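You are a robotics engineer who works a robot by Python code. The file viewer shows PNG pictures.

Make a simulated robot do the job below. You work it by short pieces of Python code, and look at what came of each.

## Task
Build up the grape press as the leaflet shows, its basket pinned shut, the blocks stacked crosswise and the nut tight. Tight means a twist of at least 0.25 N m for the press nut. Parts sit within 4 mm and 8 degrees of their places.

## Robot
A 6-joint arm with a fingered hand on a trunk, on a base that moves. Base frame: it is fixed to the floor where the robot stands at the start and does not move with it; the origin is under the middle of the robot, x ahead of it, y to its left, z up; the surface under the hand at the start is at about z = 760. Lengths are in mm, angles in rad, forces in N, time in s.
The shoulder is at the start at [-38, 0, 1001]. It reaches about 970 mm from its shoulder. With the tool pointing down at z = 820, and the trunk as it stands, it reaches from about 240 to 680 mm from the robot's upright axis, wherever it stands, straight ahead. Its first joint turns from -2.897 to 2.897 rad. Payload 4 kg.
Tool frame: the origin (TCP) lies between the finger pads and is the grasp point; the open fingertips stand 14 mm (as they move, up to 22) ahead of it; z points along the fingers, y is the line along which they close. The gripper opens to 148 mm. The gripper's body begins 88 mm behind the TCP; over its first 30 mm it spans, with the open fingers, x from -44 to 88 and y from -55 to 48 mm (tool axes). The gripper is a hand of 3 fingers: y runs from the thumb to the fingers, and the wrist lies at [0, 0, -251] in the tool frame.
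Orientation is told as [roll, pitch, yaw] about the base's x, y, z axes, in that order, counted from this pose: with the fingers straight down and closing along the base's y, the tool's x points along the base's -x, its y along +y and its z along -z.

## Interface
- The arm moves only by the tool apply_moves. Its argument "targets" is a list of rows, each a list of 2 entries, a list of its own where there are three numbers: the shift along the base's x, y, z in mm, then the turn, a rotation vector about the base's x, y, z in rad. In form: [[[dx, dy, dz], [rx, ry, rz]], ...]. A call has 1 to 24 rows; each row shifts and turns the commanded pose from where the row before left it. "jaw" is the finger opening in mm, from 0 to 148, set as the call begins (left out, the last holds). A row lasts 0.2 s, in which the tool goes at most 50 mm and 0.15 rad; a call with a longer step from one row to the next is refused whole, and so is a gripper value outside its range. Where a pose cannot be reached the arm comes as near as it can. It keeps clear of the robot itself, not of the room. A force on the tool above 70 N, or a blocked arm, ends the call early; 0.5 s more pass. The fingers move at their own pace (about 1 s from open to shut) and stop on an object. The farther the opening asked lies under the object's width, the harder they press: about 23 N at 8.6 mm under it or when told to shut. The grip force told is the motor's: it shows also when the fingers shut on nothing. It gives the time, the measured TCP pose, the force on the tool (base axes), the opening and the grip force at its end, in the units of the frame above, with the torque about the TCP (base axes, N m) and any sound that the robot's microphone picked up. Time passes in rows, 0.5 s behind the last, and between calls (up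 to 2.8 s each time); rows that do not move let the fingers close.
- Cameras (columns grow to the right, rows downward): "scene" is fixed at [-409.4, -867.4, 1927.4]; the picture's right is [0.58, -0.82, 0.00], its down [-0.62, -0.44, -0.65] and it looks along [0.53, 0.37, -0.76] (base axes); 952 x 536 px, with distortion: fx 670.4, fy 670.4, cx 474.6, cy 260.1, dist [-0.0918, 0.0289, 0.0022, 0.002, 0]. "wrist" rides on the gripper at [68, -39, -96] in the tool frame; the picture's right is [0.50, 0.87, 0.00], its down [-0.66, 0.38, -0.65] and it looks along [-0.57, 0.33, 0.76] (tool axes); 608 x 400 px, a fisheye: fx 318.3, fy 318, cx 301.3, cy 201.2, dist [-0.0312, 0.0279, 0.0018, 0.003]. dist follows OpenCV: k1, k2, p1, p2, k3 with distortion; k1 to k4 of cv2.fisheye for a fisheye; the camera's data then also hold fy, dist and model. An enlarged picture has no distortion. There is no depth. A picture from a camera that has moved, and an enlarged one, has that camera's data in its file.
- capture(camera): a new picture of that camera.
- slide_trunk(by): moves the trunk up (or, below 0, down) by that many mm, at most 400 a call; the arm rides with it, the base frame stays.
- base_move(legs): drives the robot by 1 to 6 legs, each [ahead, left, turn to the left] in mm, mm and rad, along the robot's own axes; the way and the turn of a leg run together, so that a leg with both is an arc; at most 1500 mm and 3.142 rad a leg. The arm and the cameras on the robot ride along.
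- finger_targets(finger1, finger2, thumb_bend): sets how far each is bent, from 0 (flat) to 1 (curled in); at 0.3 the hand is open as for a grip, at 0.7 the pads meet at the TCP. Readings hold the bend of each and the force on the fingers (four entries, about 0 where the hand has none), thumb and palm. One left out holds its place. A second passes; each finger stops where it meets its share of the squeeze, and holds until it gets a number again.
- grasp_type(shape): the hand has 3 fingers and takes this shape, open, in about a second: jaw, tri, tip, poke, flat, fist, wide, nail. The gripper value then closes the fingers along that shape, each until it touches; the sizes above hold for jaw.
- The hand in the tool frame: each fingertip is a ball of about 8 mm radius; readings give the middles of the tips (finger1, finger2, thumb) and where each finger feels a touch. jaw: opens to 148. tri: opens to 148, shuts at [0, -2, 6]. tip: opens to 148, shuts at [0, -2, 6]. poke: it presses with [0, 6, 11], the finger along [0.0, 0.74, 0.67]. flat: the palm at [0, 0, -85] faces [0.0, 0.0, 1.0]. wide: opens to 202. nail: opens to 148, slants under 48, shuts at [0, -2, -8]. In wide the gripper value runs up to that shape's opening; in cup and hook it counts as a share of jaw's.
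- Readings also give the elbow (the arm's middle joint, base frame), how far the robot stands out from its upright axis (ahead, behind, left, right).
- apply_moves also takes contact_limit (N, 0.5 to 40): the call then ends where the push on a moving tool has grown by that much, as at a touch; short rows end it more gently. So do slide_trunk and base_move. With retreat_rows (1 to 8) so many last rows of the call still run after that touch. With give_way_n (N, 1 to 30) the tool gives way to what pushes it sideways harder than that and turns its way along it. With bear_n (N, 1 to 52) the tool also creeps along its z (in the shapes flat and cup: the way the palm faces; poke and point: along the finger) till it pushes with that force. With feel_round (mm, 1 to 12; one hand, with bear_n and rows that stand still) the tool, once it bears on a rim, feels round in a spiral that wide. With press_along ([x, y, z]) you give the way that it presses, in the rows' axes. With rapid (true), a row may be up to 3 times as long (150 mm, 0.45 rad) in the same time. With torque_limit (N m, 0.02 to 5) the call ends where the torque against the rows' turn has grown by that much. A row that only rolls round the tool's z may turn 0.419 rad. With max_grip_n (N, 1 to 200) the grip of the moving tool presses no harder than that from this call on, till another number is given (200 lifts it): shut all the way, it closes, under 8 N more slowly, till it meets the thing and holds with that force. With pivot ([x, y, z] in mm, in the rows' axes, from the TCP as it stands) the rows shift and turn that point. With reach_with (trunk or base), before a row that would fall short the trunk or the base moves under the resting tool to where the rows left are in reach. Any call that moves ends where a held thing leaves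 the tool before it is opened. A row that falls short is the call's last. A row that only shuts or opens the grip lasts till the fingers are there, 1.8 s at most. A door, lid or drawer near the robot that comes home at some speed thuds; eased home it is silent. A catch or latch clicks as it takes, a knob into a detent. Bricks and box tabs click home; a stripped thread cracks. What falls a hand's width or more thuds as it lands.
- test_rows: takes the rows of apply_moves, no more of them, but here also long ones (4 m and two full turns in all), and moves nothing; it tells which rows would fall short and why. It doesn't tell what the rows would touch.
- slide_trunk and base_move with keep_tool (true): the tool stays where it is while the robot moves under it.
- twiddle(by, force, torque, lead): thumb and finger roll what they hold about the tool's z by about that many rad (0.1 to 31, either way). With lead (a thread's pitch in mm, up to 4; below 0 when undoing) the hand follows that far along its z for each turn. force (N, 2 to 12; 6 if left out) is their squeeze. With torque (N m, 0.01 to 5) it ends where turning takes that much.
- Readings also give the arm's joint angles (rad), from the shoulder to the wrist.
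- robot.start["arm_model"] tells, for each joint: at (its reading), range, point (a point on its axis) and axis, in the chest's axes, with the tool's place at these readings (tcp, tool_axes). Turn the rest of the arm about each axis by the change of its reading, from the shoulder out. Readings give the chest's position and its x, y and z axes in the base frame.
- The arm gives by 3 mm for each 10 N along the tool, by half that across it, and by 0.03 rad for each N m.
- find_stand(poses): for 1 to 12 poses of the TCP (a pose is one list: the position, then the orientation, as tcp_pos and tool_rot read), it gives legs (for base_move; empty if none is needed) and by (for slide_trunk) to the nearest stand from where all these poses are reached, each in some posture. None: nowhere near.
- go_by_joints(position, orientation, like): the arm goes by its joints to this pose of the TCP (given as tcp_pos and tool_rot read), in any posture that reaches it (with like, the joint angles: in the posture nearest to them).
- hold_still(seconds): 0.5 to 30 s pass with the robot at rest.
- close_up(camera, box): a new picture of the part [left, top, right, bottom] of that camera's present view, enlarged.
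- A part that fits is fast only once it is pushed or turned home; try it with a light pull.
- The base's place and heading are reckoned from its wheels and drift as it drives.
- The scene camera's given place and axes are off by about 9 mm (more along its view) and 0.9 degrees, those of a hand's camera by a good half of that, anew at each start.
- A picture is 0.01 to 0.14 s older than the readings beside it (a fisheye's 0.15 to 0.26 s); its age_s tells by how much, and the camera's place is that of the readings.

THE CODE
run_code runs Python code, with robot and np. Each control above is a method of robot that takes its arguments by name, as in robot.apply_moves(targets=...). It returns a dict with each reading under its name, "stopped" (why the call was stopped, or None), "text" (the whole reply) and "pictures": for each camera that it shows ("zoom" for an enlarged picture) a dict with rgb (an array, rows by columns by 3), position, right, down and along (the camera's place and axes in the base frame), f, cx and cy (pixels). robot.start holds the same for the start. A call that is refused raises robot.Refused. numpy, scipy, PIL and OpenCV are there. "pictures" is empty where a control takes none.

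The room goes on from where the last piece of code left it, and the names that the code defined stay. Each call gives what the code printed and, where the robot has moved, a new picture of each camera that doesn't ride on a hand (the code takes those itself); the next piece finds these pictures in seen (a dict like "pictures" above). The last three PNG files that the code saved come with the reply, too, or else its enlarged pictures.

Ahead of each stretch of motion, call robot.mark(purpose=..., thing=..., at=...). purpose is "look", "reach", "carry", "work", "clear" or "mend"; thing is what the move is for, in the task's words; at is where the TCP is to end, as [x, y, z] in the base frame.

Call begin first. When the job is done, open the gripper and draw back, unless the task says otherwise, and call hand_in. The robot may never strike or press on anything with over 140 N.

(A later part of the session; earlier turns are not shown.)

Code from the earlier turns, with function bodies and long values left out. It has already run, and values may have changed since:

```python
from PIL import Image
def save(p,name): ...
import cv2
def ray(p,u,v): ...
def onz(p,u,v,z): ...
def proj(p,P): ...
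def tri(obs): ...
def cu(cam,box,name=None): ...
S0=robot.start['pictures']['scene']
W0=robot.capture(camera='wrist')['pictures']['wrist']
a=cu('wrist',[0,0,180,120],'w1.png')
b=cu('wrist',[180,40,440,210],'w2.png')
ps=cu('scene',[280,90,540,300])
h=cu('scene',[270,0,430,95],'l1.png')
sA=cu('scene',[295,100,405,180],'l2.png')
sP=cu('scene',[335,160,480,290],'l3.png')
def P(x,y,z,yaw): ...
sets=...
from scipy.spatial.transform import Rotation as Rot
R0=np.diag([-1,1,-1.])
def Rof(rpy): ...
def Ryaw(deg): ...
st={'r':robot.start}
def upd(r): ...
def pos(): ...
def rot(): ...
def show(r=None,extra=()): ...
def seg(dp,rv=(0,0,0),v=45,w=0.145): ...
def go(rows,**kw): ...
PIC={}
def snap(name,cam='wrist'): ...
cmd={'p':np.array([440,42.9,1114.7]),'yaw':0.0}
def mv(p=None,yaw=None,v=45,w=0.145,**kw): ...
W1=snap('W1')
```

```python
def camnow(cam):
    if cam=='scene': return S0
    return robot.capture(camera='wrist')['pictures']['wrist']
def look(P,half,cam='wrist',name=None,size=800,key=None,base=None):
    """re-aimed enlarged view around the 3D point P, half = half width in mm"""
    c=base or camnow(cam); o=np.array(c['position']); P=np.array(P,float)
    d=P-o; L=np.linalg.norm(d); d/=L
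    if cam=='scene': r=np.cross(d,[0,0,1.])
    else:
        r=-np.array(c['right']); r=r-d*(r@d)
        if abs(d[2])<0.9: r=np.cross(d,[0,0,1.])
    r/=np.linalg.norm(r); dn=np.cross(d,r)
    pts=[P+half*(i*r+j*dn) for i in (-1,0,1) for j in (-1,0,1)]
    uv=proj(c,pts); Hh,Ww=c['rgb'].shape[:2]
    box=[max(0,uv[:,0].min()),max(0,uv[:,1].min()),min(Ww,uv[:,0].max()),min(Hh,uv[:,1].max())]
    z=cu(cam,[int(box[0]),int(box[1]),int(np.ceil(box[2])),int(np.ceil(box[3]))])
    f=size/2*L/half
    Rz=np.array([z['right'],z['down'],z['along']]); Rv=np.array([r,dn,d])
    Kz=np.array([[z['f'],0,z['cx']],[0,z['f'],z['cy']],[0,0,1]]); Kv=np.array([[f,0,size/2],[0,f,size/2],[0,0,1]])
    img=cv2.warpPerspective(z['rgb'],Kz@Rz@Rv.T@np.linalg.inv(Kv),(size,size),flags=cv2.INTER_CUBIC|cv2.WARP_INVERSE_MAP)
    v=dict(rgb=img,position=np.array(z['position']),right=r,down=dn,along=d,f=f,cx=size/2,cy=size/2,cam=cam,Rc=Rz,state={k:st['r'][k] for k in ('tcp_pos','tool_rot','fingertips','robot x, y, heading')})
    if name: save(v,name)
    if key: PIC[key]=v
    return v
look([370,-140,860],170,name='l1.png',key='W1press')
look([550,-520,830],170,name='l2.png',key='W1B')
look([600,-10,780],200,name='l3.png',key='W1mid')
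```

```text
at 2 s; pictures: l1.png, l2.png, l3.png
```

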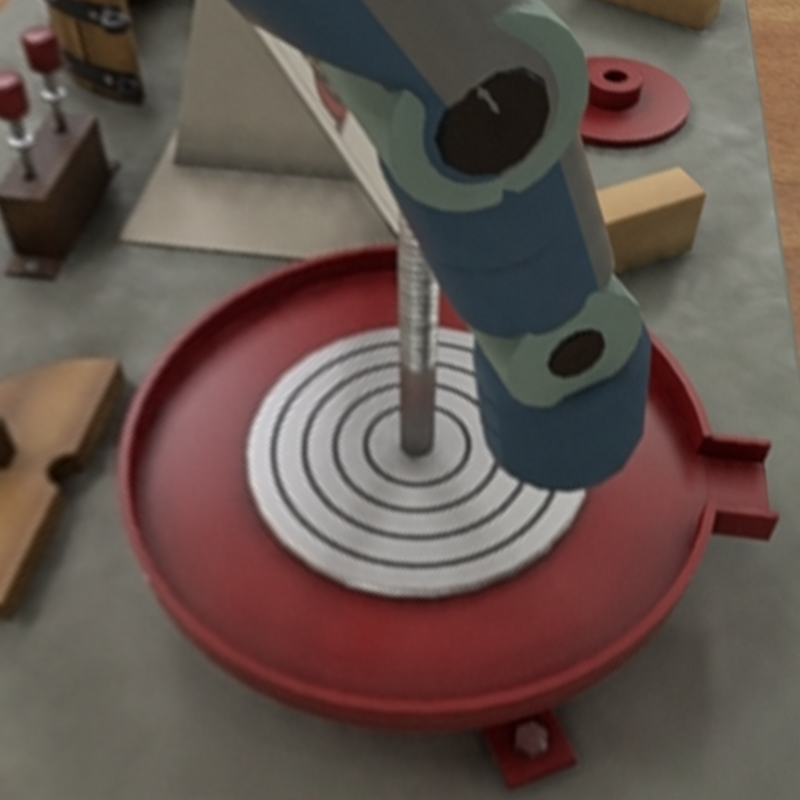

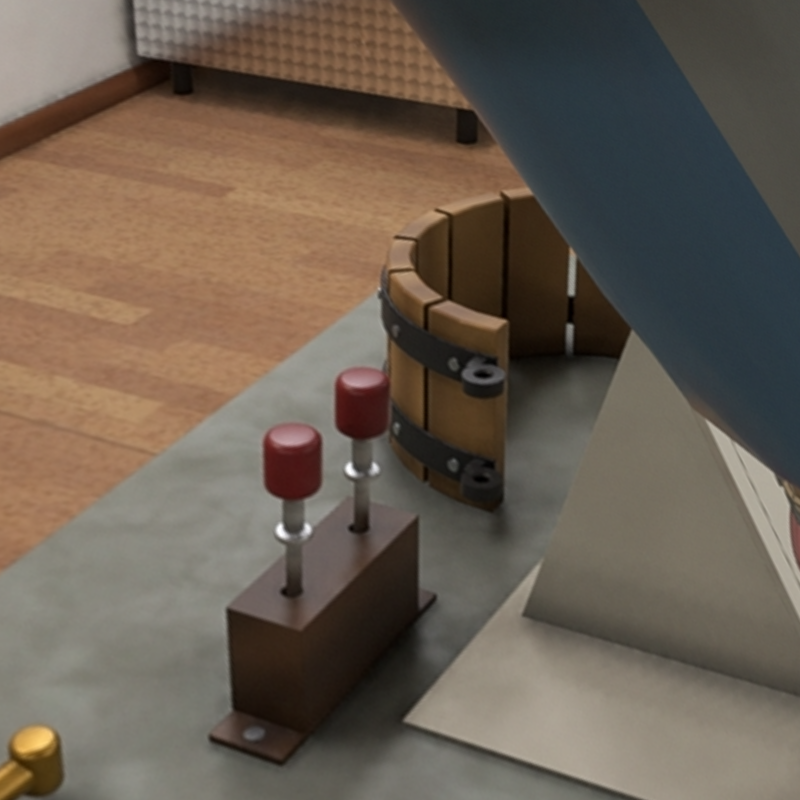

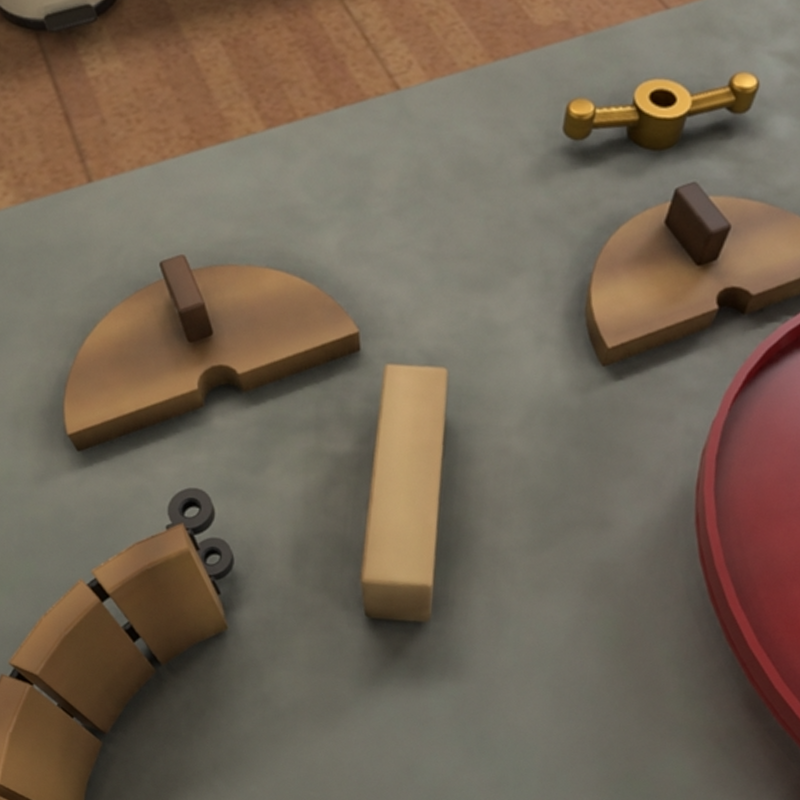

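```python
look([560,110,830],70,key='W1eye'); look([650,-280,780],80,key='W1nut'); look([370,-140,830],100,key='W1disc')
look(pos()+[0,0,30],120,cam='scene',key='S1hand')
show(mv([490,170,1030],-130))
W2=snap('W2'); save(W2,'w.png')
look([370,-140,860],170,name='l1.png',key='W2press')
look([600,-10,780],200,name='l3.png',key='W2mid')
look(pos()+[0,0,30],120,cam='scene',key='S2hand')
look([550,-520,830],170,key='W2B');
```

```text
t 4.4 stop None pos [489.7, 171.0, 1028.3] rot deg [   0.    -0.3 -130.1] F [-0.4, -0.8, 0.0] M [-0.02, 0.03, 0.0] gap 148.0 gf 0.1
   > joints allow a turn about the tool's z of: [1.92, -4.014]
at 4 s; pictures: scene, w.png, l1.png, l3.png
```

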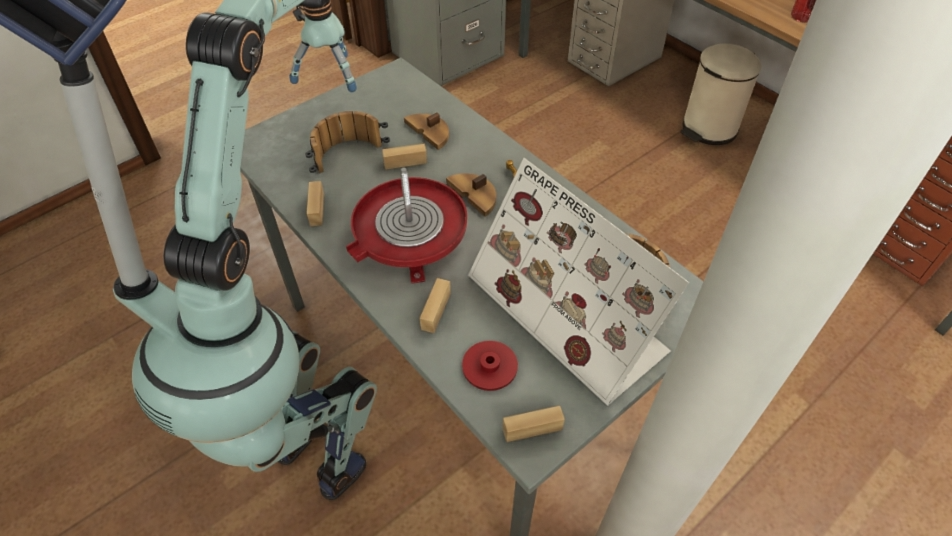

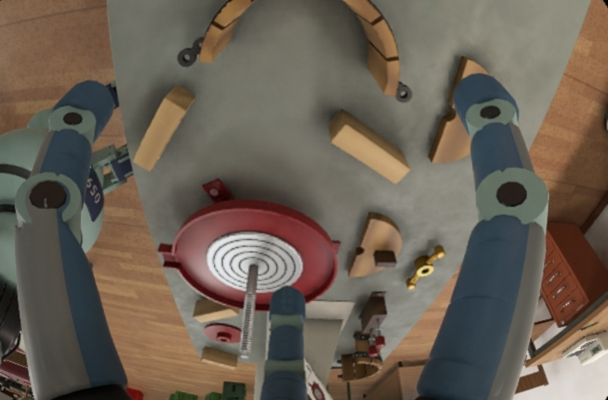

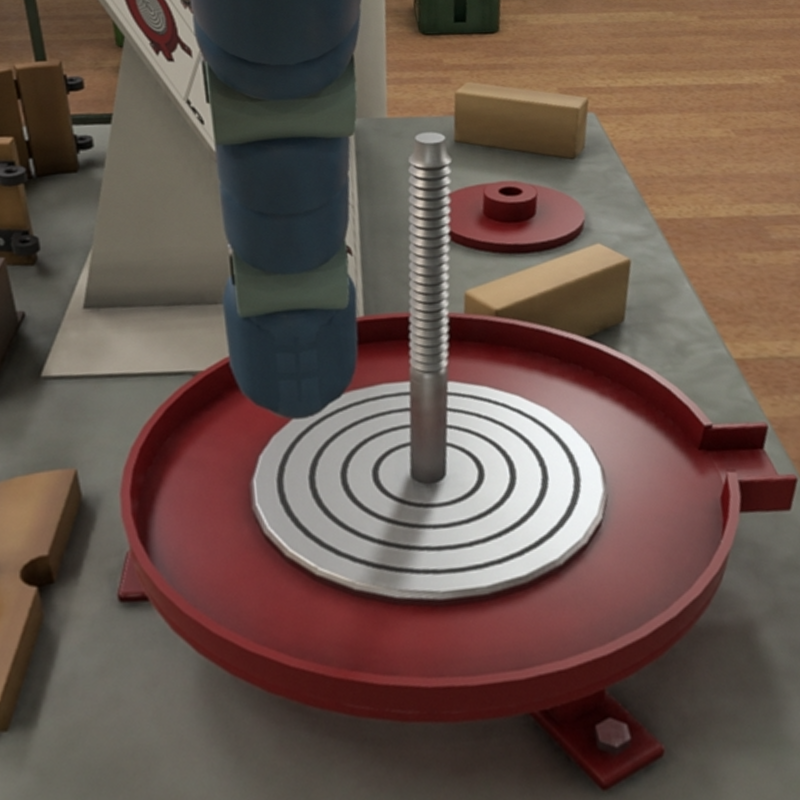

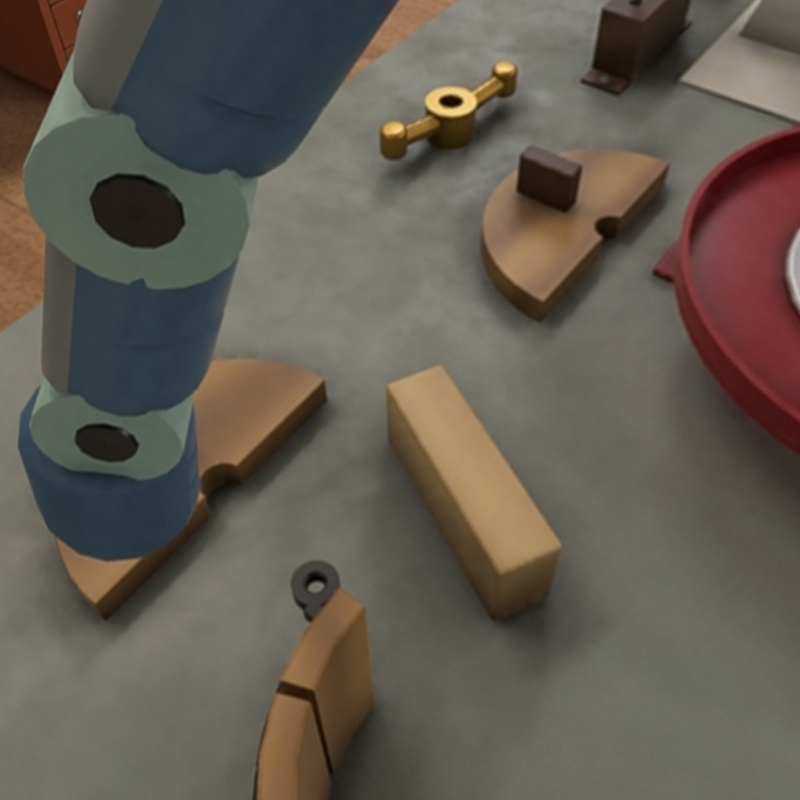

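```python
look([580,130,830],60,key='W2eyeR'); look([400,200,820],60,key='W2eyeL'); look([650,-280,780],80,key='W2nut'); look([370,-140,830],100,key='W2disc');look([330,90,780],90,key='W2b1'); look([200,-470,780],200,key='W2far')
show(mv([520,245,930],-199.4,jaw=60),extra=['fingertips','bend','joint angles'])
W3=snap('W3'); save(W3,'w.png')
look(pos()+[0,0,10],130,cam='scene',key='S3hand',name='l1.png')
look([490,215,830],130,key='W3A',name='l2.png');
```

```text
t 6.7 stop None pos [521.1, 245.0, 930.3] rot deg [-1.000e-01  0.000e+00  1.605e+02] F [1.0, -0.3, 0.2] M [-0.05, 0.0, 0.01] gap 57.9 gf 0.1
   fingertips [[31.8, 19.0, 6.1], [-32.2, 18.5, 7.0], [-0.1, -38.0, 6.5]]
   bend [0.54, 0.54, 0.54]
   joint angles [-0.445, 0.527, 0.0, 1.204, -0.089, 1.232, 2.379]
   > joints allow a turn about the tool's z of: [0.524, -5.236]
at 7 s; pictures: scene, w.png, l1.png, l2.png
```

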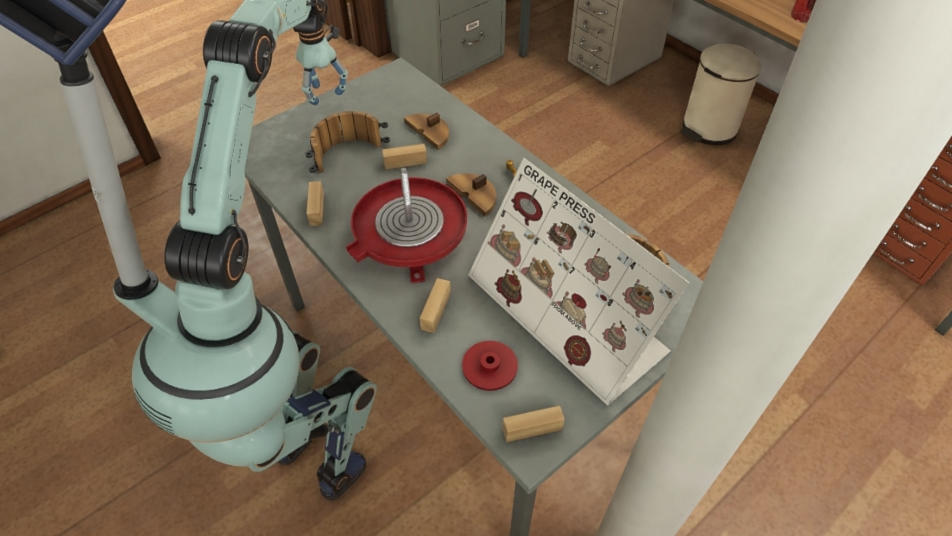

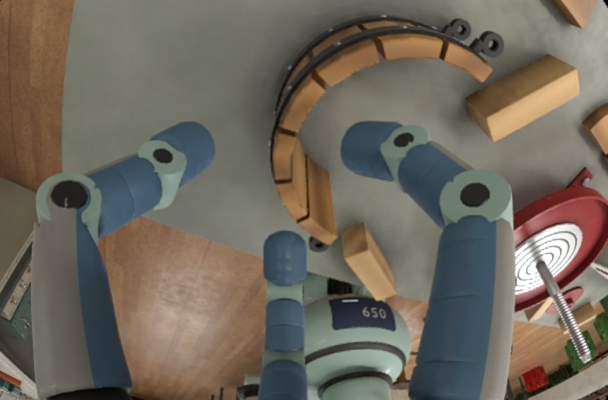

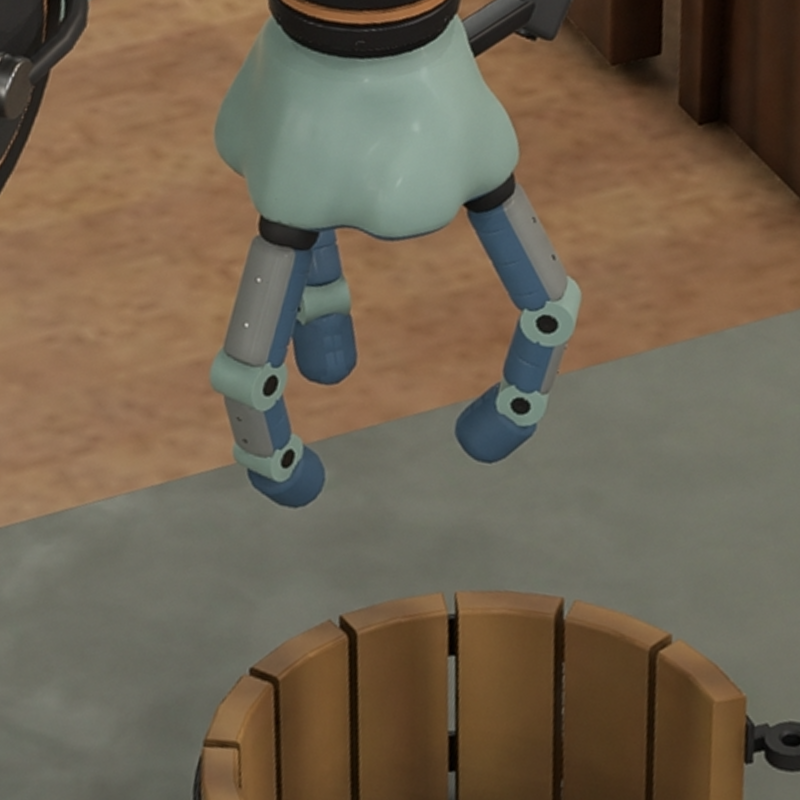

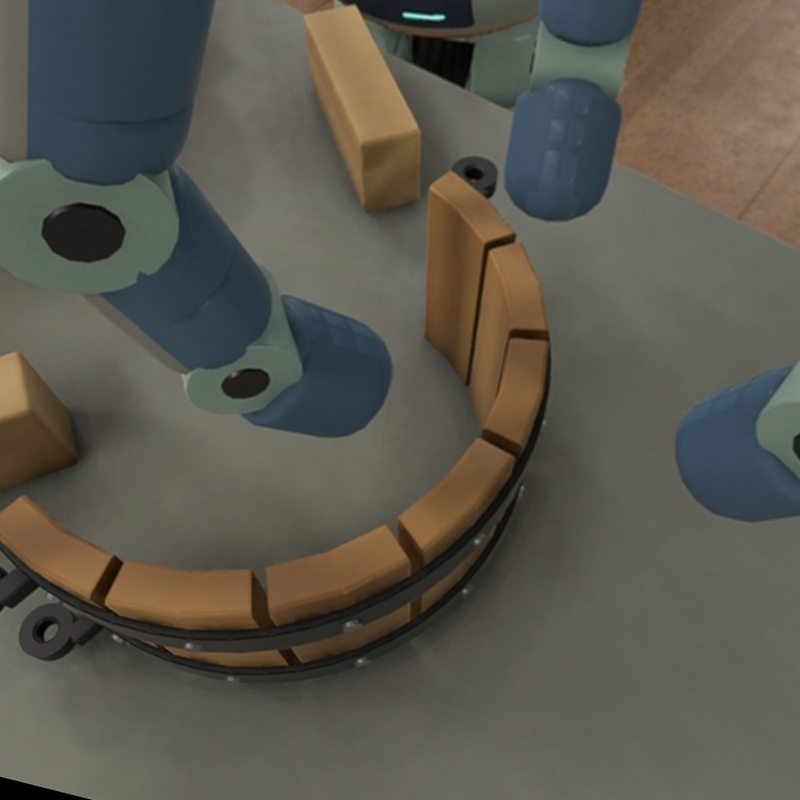

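```python
look([580,130,820],50,key='W3eyeR'); look([400,200,820],50,key='W3eyeL'); look([370,-140,900],150,key='W3press'); look([330,90,780],90,key='W3b1'); look([560,30,790],90,key='W3b2')
PIC['W0a']=dict(a,state=W0['state'],cam='wrist'); PIC['W0b']=dict(b,state=W0['state'],cam='wrist')
PIC['SA']=dict(sA,cam='scene');PIC['SP']=dict(sP,cam='scene');PIC['Sps']=dict(ps,cam='scene'); PIC['S0hand']=dict(h,cam='scene',state=W0['state'])
for k in ('W1a','W1b'): PIC[k]['state']=W1['state']; PIC[k]['cam']='wrist'
for k in ('W0','W1','W2','W3'): PIC[k]['cam']='wrist'
def ortho(p,C,half,size=300):
    g=(np.arange(size)-size/2)*(2*half/size)
    X,Y=np.meshgrid(C[0]+g,C[1]-g)
    P=np.stack([X.ravel(),Y.ravel(),np.full(X.size,C[2])],1)
    uv=proj(p,P).reshape(size,size,2).astype(np.float32)
    return cv2.remap(p['rgb'],uv[...,0],uv[...,1],cv2.INTER_CUBIC)
def crop(p,P,half,size=300):
    L=np.linalg.norm(np.array(P)-p['position']); hp=half*p['f']/L
    c=proj(p,P)[0]; s=2*hp/size
    M=np.array([[s,0,c[0]-hp],[0,s,c[1]-hp]])
    return cv2.warpAffine(p['rgb'],M,(size,size),flags=cv2.INTER_CUBIC|cv2.WARP_INVERSE_MAP),M
feat={'spt':([370,-142,975],['W0a','W2press','W3press','SP']),
'eyeR':([590,128,835],['W0b','W1eye','W2eyeR','W3eyeR','SA']),
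'eyeL':([392,198,828],['W0b','W2eyeL','W3eyeL','SA']),
'nut':([650,-235,785],['W1nut','W2nut','W1b']),
'bolt':([320,-10,766],['W1press','W2press','W3press'])}
def sheet(feat,half=30,size=300):
    nc=max(len(v[1]) for v in feat.values()); out=np.zeros((size*len(feat),size*nc,3),np.uint8); Ms={}
    for i,(k,(P,vs)) in enumerate(feat.items()):
        for j,v in enumerate(vs):
            im,M=crop(PIC[v],P,half,size); im=np.clip(255*(im/255.)**0.7,0,255).astype(np.uint8)
            cv2.putText(im,k+' '+v,(3,14),0,0.5,(255,255,0),1)
            out[i*size:(i+1)*size,j*size:(j+1)*size]=im; Ms[(i,j)]=(k,v,M)
    return out,Ms
out,Ms=sheet(feat,35); Image.fromarray(out).save('l1.png')
```

```text
at 7 s; pictures: l1.png
```

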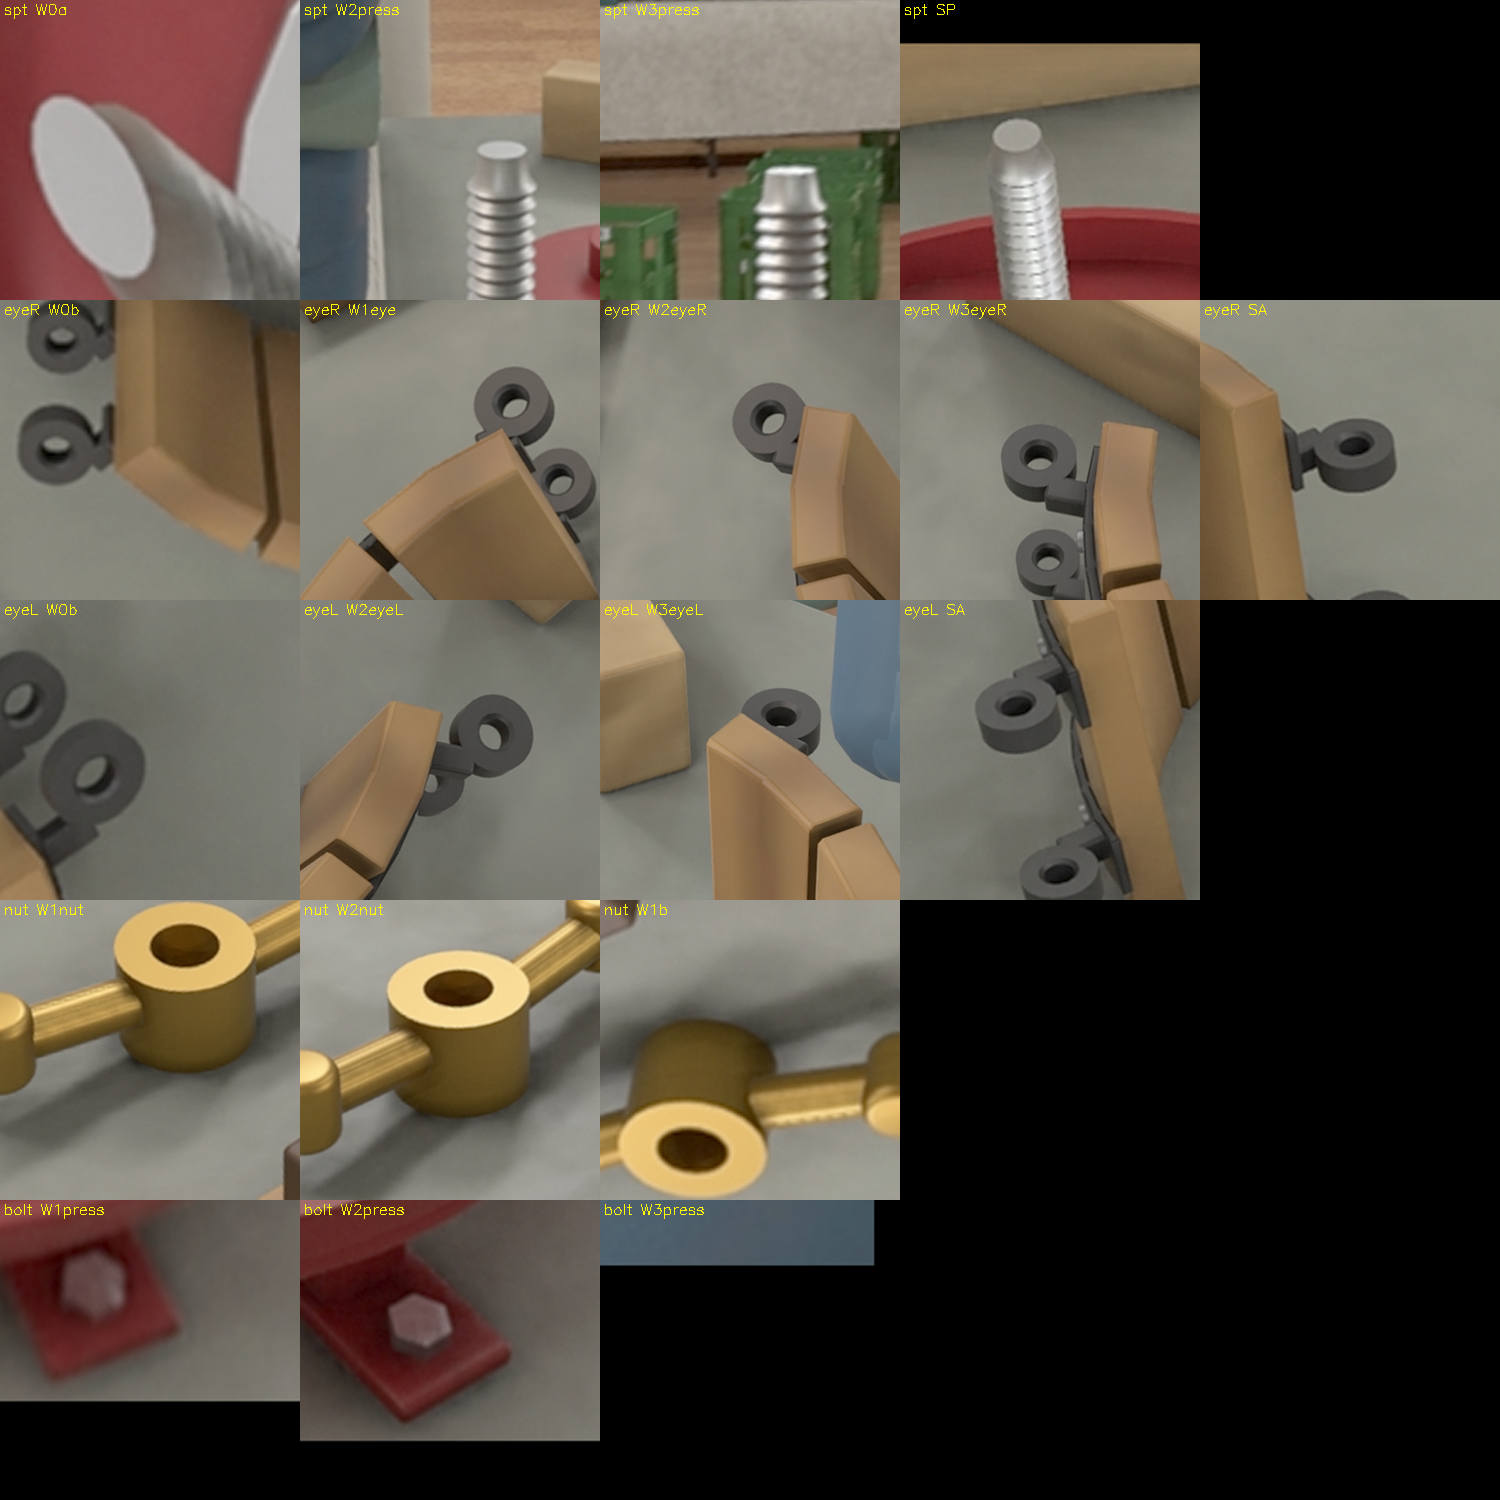

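```python
from scipy.optimize import least_squares
OBS=[]
def addobs(name,Ms,x,y,size=300):
    k,v,M=Ms[(int(y//size),int(x//size))]; uv=M@np.array([x%size,y%size,1.]); OBS.append((name,v,uv[0],uv[1]))
for n,L in {'spt':[(93,186),(502,149),(790,170),(1017,135)],'eyeR':[(55,450),(512,399),(768,416),(1038,453),(1354,443)],'eyeR2':[(60,341),(557,476),(1047,555)],'eyeL':[(98,770),(493,731),(780,713),(1016,703)],'eyeL2':[(20,696),(1060,872)],'nut':[(185,946),(458,988)],'bolt':[(94,1283),(420,1319)]}.items():
    for x,y in L: addobs(n,Ms,x,y)
feat={'b2a':([523,62,800],['W0b','W1mid','W2mid','W3b2','Sps']),
'b2b':([603,-15,800],['W0b','W1mid','W2mid','W3b2','Sps']),
'kn':([572,-172,800],['W0a','W1mid','W2mid','W1b','SP']),
'disc':([370,-140,820],['W0a','W1disc','W2disc','W3press','SP']),
'b1':([325,60,800],['W2b1','W3b1','SP'])}
out,Ms=sheet(feat,40); Image.fromarray(out).save('l1.png')
o2=np.hstack([cv2.resize(PIC[k]['rgb'],(600,600)) for k in ('S1hand','S2hand')]); Image.fromarray(o2).save('l2.png')
```

```text
at 7 s; pictures: l1.png, l2.png
```

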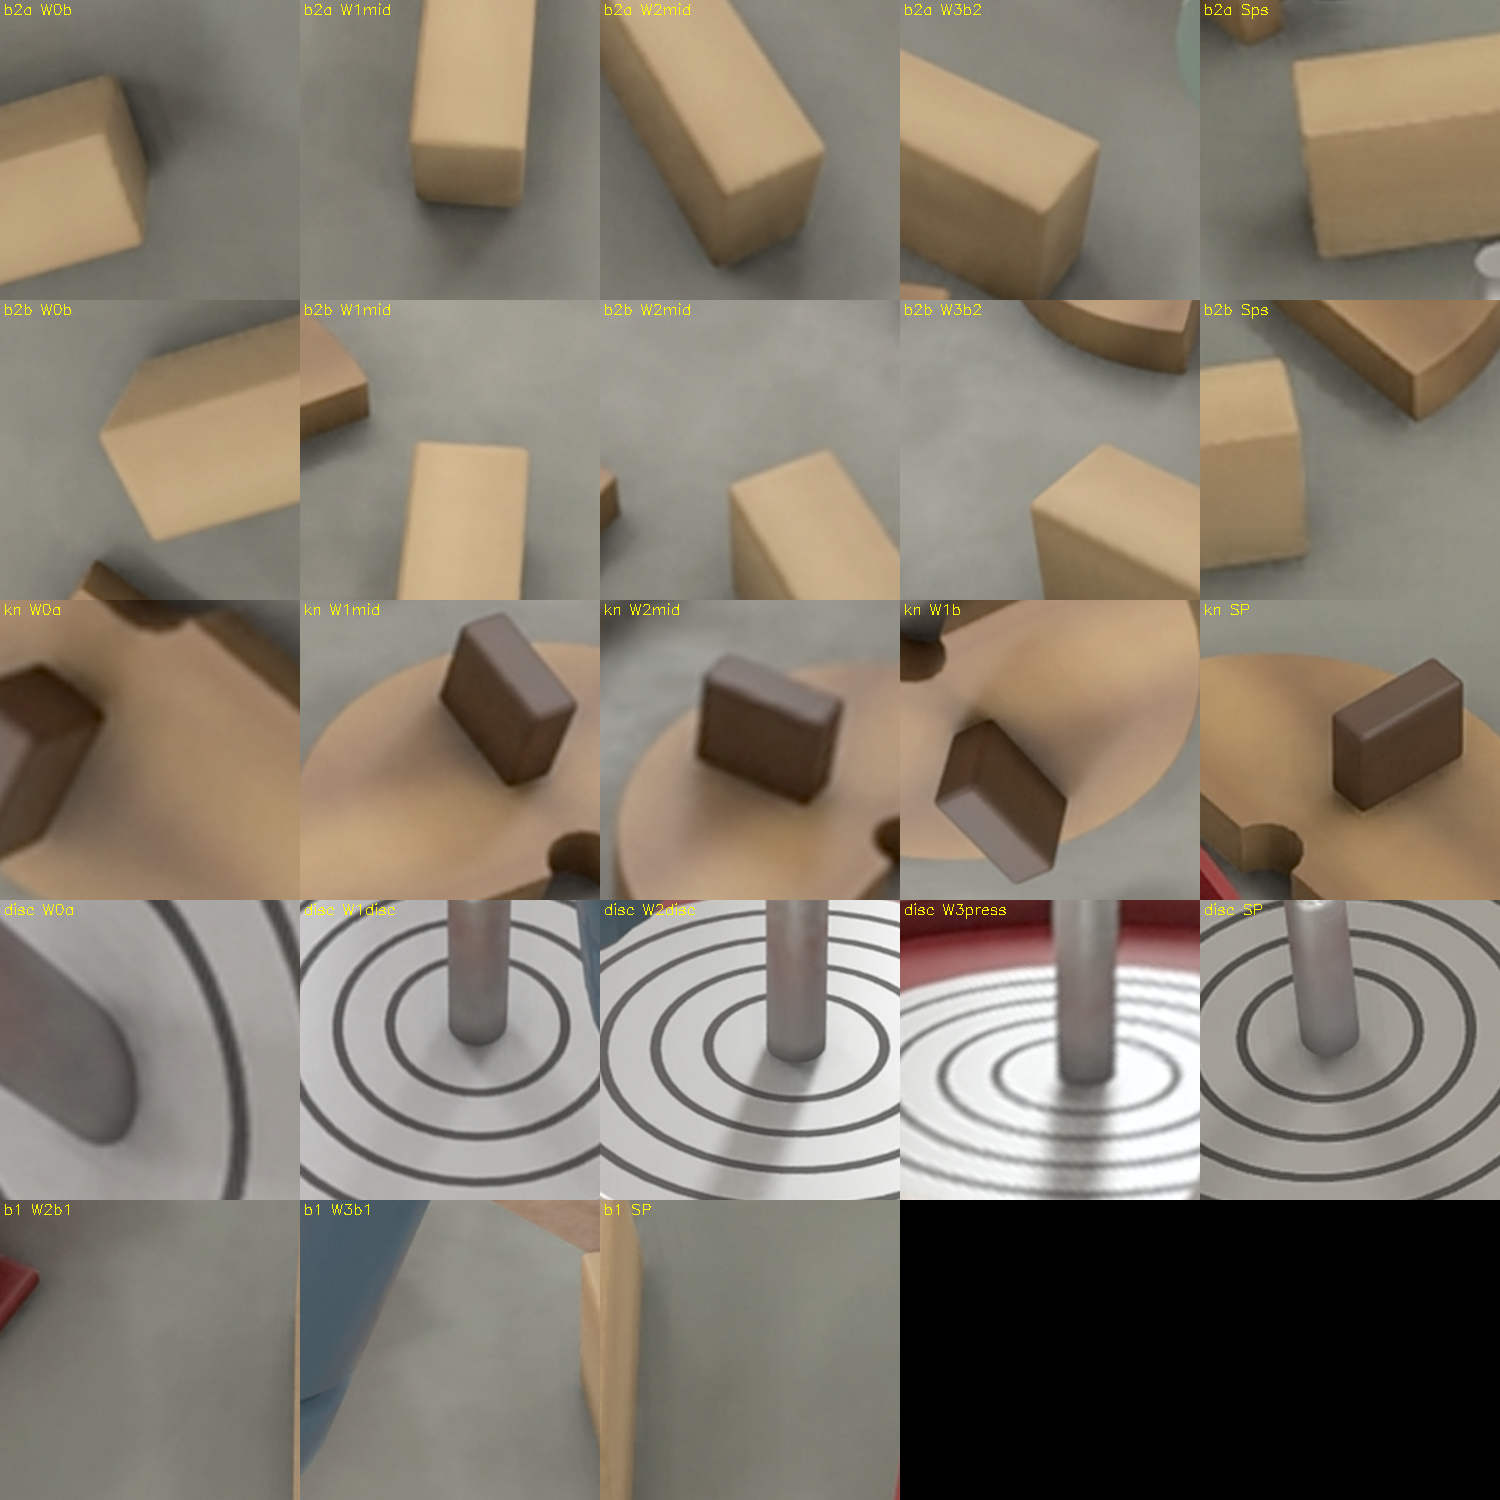

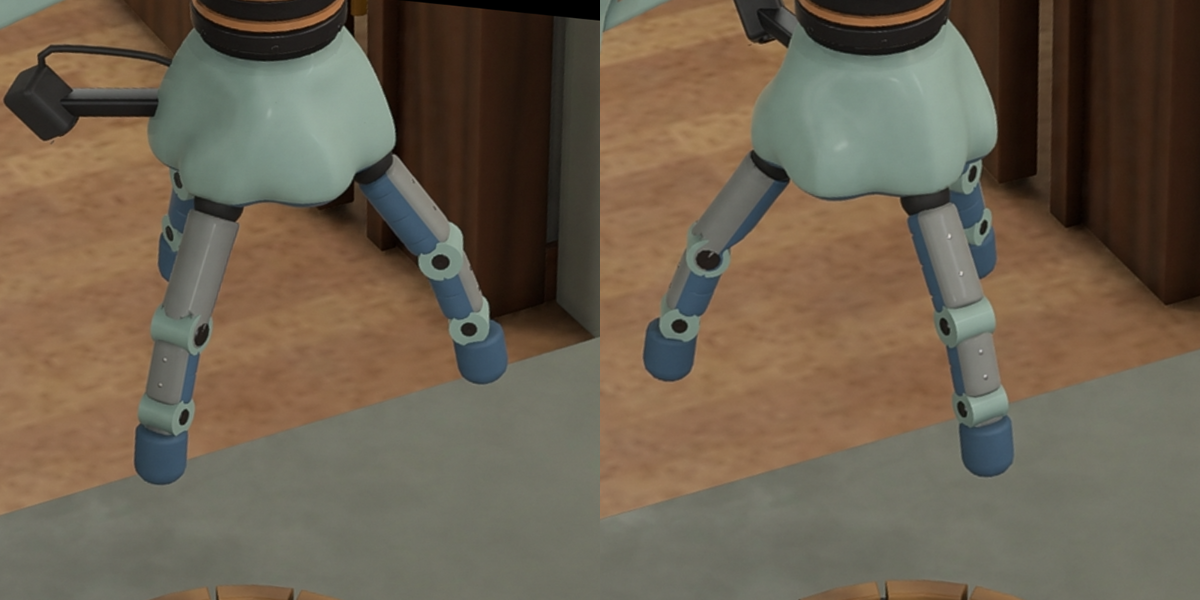

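```python
for n,L in {'b2aP':[(104,133),(523,149),(826,148),(1100,146),(1306,136)],'b2aQ':[(143,243),(412,142),(727,196),(1043,212),(1293,62)],'b2bP':[(100,436),(529,449),(830,449),(1105,443),(1299,432)],'b2bQ':[(157,542),(417,442),(729,486),(1031,507),(1283,359)],'disc':[(478,1022),(796,1044),(1087,1073),(1330,1032)]}.items():
    for x,y in L: addobs(n,Ms,x,y)
def tipw(state,i): return np.array(state['tcp_pos'])+Rof(state['tool_rot'])@np.array(state['fingertips'][i])
TIP=[('S0hand',0,286,452),('S0hand',2,654,467),('S0hand',1,530,281),('S1hand',2,160*4/3,460*4/3),('S1hand',1,482*4/3,359*4/3),('S2hand',2,68*4/3,356*4/3),('S2hand',1,387*4/3,452*4/3),('S3hand',0,485,433),('S3hand',1,297,478),('S3hand',2,326,356)]
CAL={'w':np.zeros(6),'s':np.zeros(6)}
def fix(p,cal=None,extra=None):
    cal=cal or CAL; q=dict(p)
    if p.get('cam','wrist')=='scene':
        dR=Rot.from_rotvec(cal['s'][:3]).as_matrix(); dt=cal['s'][3:]
    else:
        Rt=Rof(p['state']['tool_rot']); dR=Rot.from_rotvec(Rt@cal['w'][:3]).as_matrix(); dt=Rt@cal['w'][3:]
    if extra is not None:
        dR=Rot.from_rotvec(extra[:3]).as_matrix()@dR; dt=dt+extra[3:]
    for k in ('right','down','along'): q[k]=dR@np.array(p[k])
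    q['position']=np.array(p['position'])+dt
    return q
def solve(OBS,TIP,verbose=True,prior=None):
    names=sorted({o[0] for o in OBS}); X0=[]
    for n in names: X0.append(tri([(fix(PIC[v]),x,y) for m,v,x,y in OBS if m==n])[0])
    stops=sorted({tuple(PIC[o[1]]['state']['tcp_pos']) for o in OBS if PIC[o[1]].get('cam')!='scene'})
    def res(z,det=False):
        cal={'w':z[:6],'s':z[6:12]}; X=z[12:12+3*len(names)].reshape(-1,3); E=z[12+3*len(names):].reshape(-1,6); R=[];D=[]
        cache={}
        for m,v,x,y in OBS:
            if v not in cache:
                p=PIC[v]; cache[v]=fix(p,cal,None if p.get('cam')=='scene' else E[stops.index(tuple(p['state']['tcp_pos']))])
            q=cache[v]; o,d=ray(q,x,y); e=X[names.index(m)]-o; L=e@d; e=e-d*L
            R+=list(e/(0.4 if PIC[v].get('cam')=='scene' else 0.2+L*0.0006)); D.append((m,v,round(float(np.linalg.norm(e)),1)))
        for v,i,x,y in TIP:
            o,d=ray(fix(PIC[v],cal),x,y); e=tipw(PIC[v]['state'],i)-o; e=e-d*(e@d); R+=list(e/1.0); D.append(('tip',v,round(float(np.linalg.norm(e)),1)))
        R+=list(z[:3]/0.008)+list(z[3:6]/4)+list(z[6:9]/0.012)+list(z[9:12]/9)
        R+=list((E[:,:3]/0.001).ravel())+list((E[:,3:]/0.3).ravel())
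        return D if det else np.array(R)
    z0=np.concatenate([CAL['w'],CAL['s'],np.ravel(X0),np.zeros(6*len(stops))])
    s=least_squares(res,z0,x_scale='jac')
    cov=np.linalg.inv(s.jac.T@s.jac); sd=np.sqrt(np.diag(cov))
    CAL['w']=s.x[:6]; CAL['s']=s.x[6:12]
    X=dict(zip(names,s.x[12:12+3*len(names)].reshape(-1,3)))
    if verbose:
        print('w',np.degrees(s.x[:3]).round(2),s.x[3:6].round(1),'sd',np.degrees(sd[:3]).round(2),sd[3:6].round(1))
        print('s',np.degrees(s.x[6:9]).round(2),s.x[9:12].round(1))
        print('cost',s.cost,[d for d in res(s.x,True) if d[2]>0.6])
        for n in names: print(n,X[n].round(1))
        E=s.x[12+3*len(names):].reshape(-1,6); print(np.c_[np.degrees(E[:,:3]),E[:,3:]].round(2))
    return X
np.set_printoptions(suppress=True,linewidth=160)
X=solve(OBS,TIP)
```

```text
w [-0.44  0.36 -0.52] [3.3 5.3 4.6] sd [0.08 0.08 0.15] [0.6 0.6 0.8]
s [ 0.06  0.36 -0.65] [ 2.9  4.6 -5.5]
cost 57.14349002674359 [('spt', 'W0a', 0.7), ('eyeR', 'W1eye', 0.7), ('eyeR2', 'W0b', 0.7), ('eyeR2', 'W1eye', 0.7), ('eyeL', 'W0b', 1.4), ('eyeL', 'W2eyeL', 1.1), ('b2aQ', 'W2mid', 0.7), ('b2aQ', 'W3b2', 0.7), ('b2bP', 'W0b', 1.0), ('b2bQ', 'W0b', 0.7), ('tip', 'S0hand', 0.9), ('tip', 'S0hand', 0.7), ('tip', 'S0hand', 1.0), ('tip', 'S1hand', 2.2), ('tip', 'S1hand', 1.5), ('tip', 'S2hand', 1.9), ('tip', 'S2hand', 1.7), ('tip', 'S3hand', 1.7), ('tip', 'S3hand', 1.8), ('tip', 'S3hand', 1.1)]
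b2aP [515.7  58.6 803.5]
b2aQ [535.6  79.6 804.2]
b2bP [593.3 -16.5 804.3]
b2bQ [613.5   4.5 804.3]
bolt [339.5 -14.4 771. ]
disc [ 371.6 -138.4  816.3]
eyeL [394.1 195.1 835.8]
eyeL2 [393.  193.  788.2]
eyeR [595.8 118.9 829.3]
eyeR2 [596.1 118.8 780. ]
nut [ 666.8 -250.7  788.6]
spt [ 371.4 -139.3  970.1]
[[ 0.01 -0.03 -0.18  0.02 -0.02 -0.1 ]
 [ 0.03  0.04  0.1  -0.03  0.18 -0.24]
 [-0.    0.03  0.07 -0.03 -0.16  0.23]
 [-0.05  0.    0.02  0.01  0.04  0.09]]
at 7 s; pictures: none, as the robot has not moved
```

```python
def F(k): return fix(PIC[k])
def og(k,C,half,size=700,step=10,circ=(),marks=(),gamma=0.8):
    p=F(k) if isinstance(k,str) else fix(k)
    im=ortho(p,C,half,size); im=np.clip(255*(im/255.)**gamma,0,255).astype(np.uint8).copy(); s=size/(2*half)
    def px(P): return (int(round((size/2+(P[0]-C[0])*s)*16)),int(round((size/2-(P[1]-C[1])*s)*16)))
    for c,r in circ: cv2.circle(im,px(c),int(r*s*16),(0,255,255),1,cv2.LINE_AA,4)
    for m in marks:
        if np.ndim(m)==2: cv2.polylines(im,[np.array([px(q) for q in m],np.int32)],True,(0,255,0),1,cv2.LINE_AA,4)
        else: cv2.circle(im,px(m),40,(0,255,0),-1,cv2.LINE_AA,4)
    cv2.putText(im,'%s C=(%.0f,%.0f,%.0f) %.2fpx/mm'%(k if isinstance(k,str) else '',*C,s),(3,14),0,0.5,(255,255,0),1)
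    return im
def sv(ims,name,nc=2):
    while len(ims)%nc: ims=ims+[np.zeros_like(ims[0])]
    Image.fromarray(np.vstack([np.hstack(ims[i:i+nc]) for i in range(0,len(ims),nc)])).save(name)
cA=np.array([495,157.]); cP=np.array([371.5,-138.8])
sv([og(k,[495,190,850],120,circ=[(cA,80),(cA,92)]) for k in ('W3A','W0b','SA','W1a')],'l1.png')
sv([og('W2press',[*cP,816],175,circ=[(cP,79)]),og('SP',[*cP,816],175,circ=[(cP,79)]),og('W2press',[*cP,828],175,circ=[(cP,135)]),og('SP',[*cP,828],175,circ=[(cP,135)])],'l2.png')
```

```text
at 7 s; pictures: l1.png, l2.png
```

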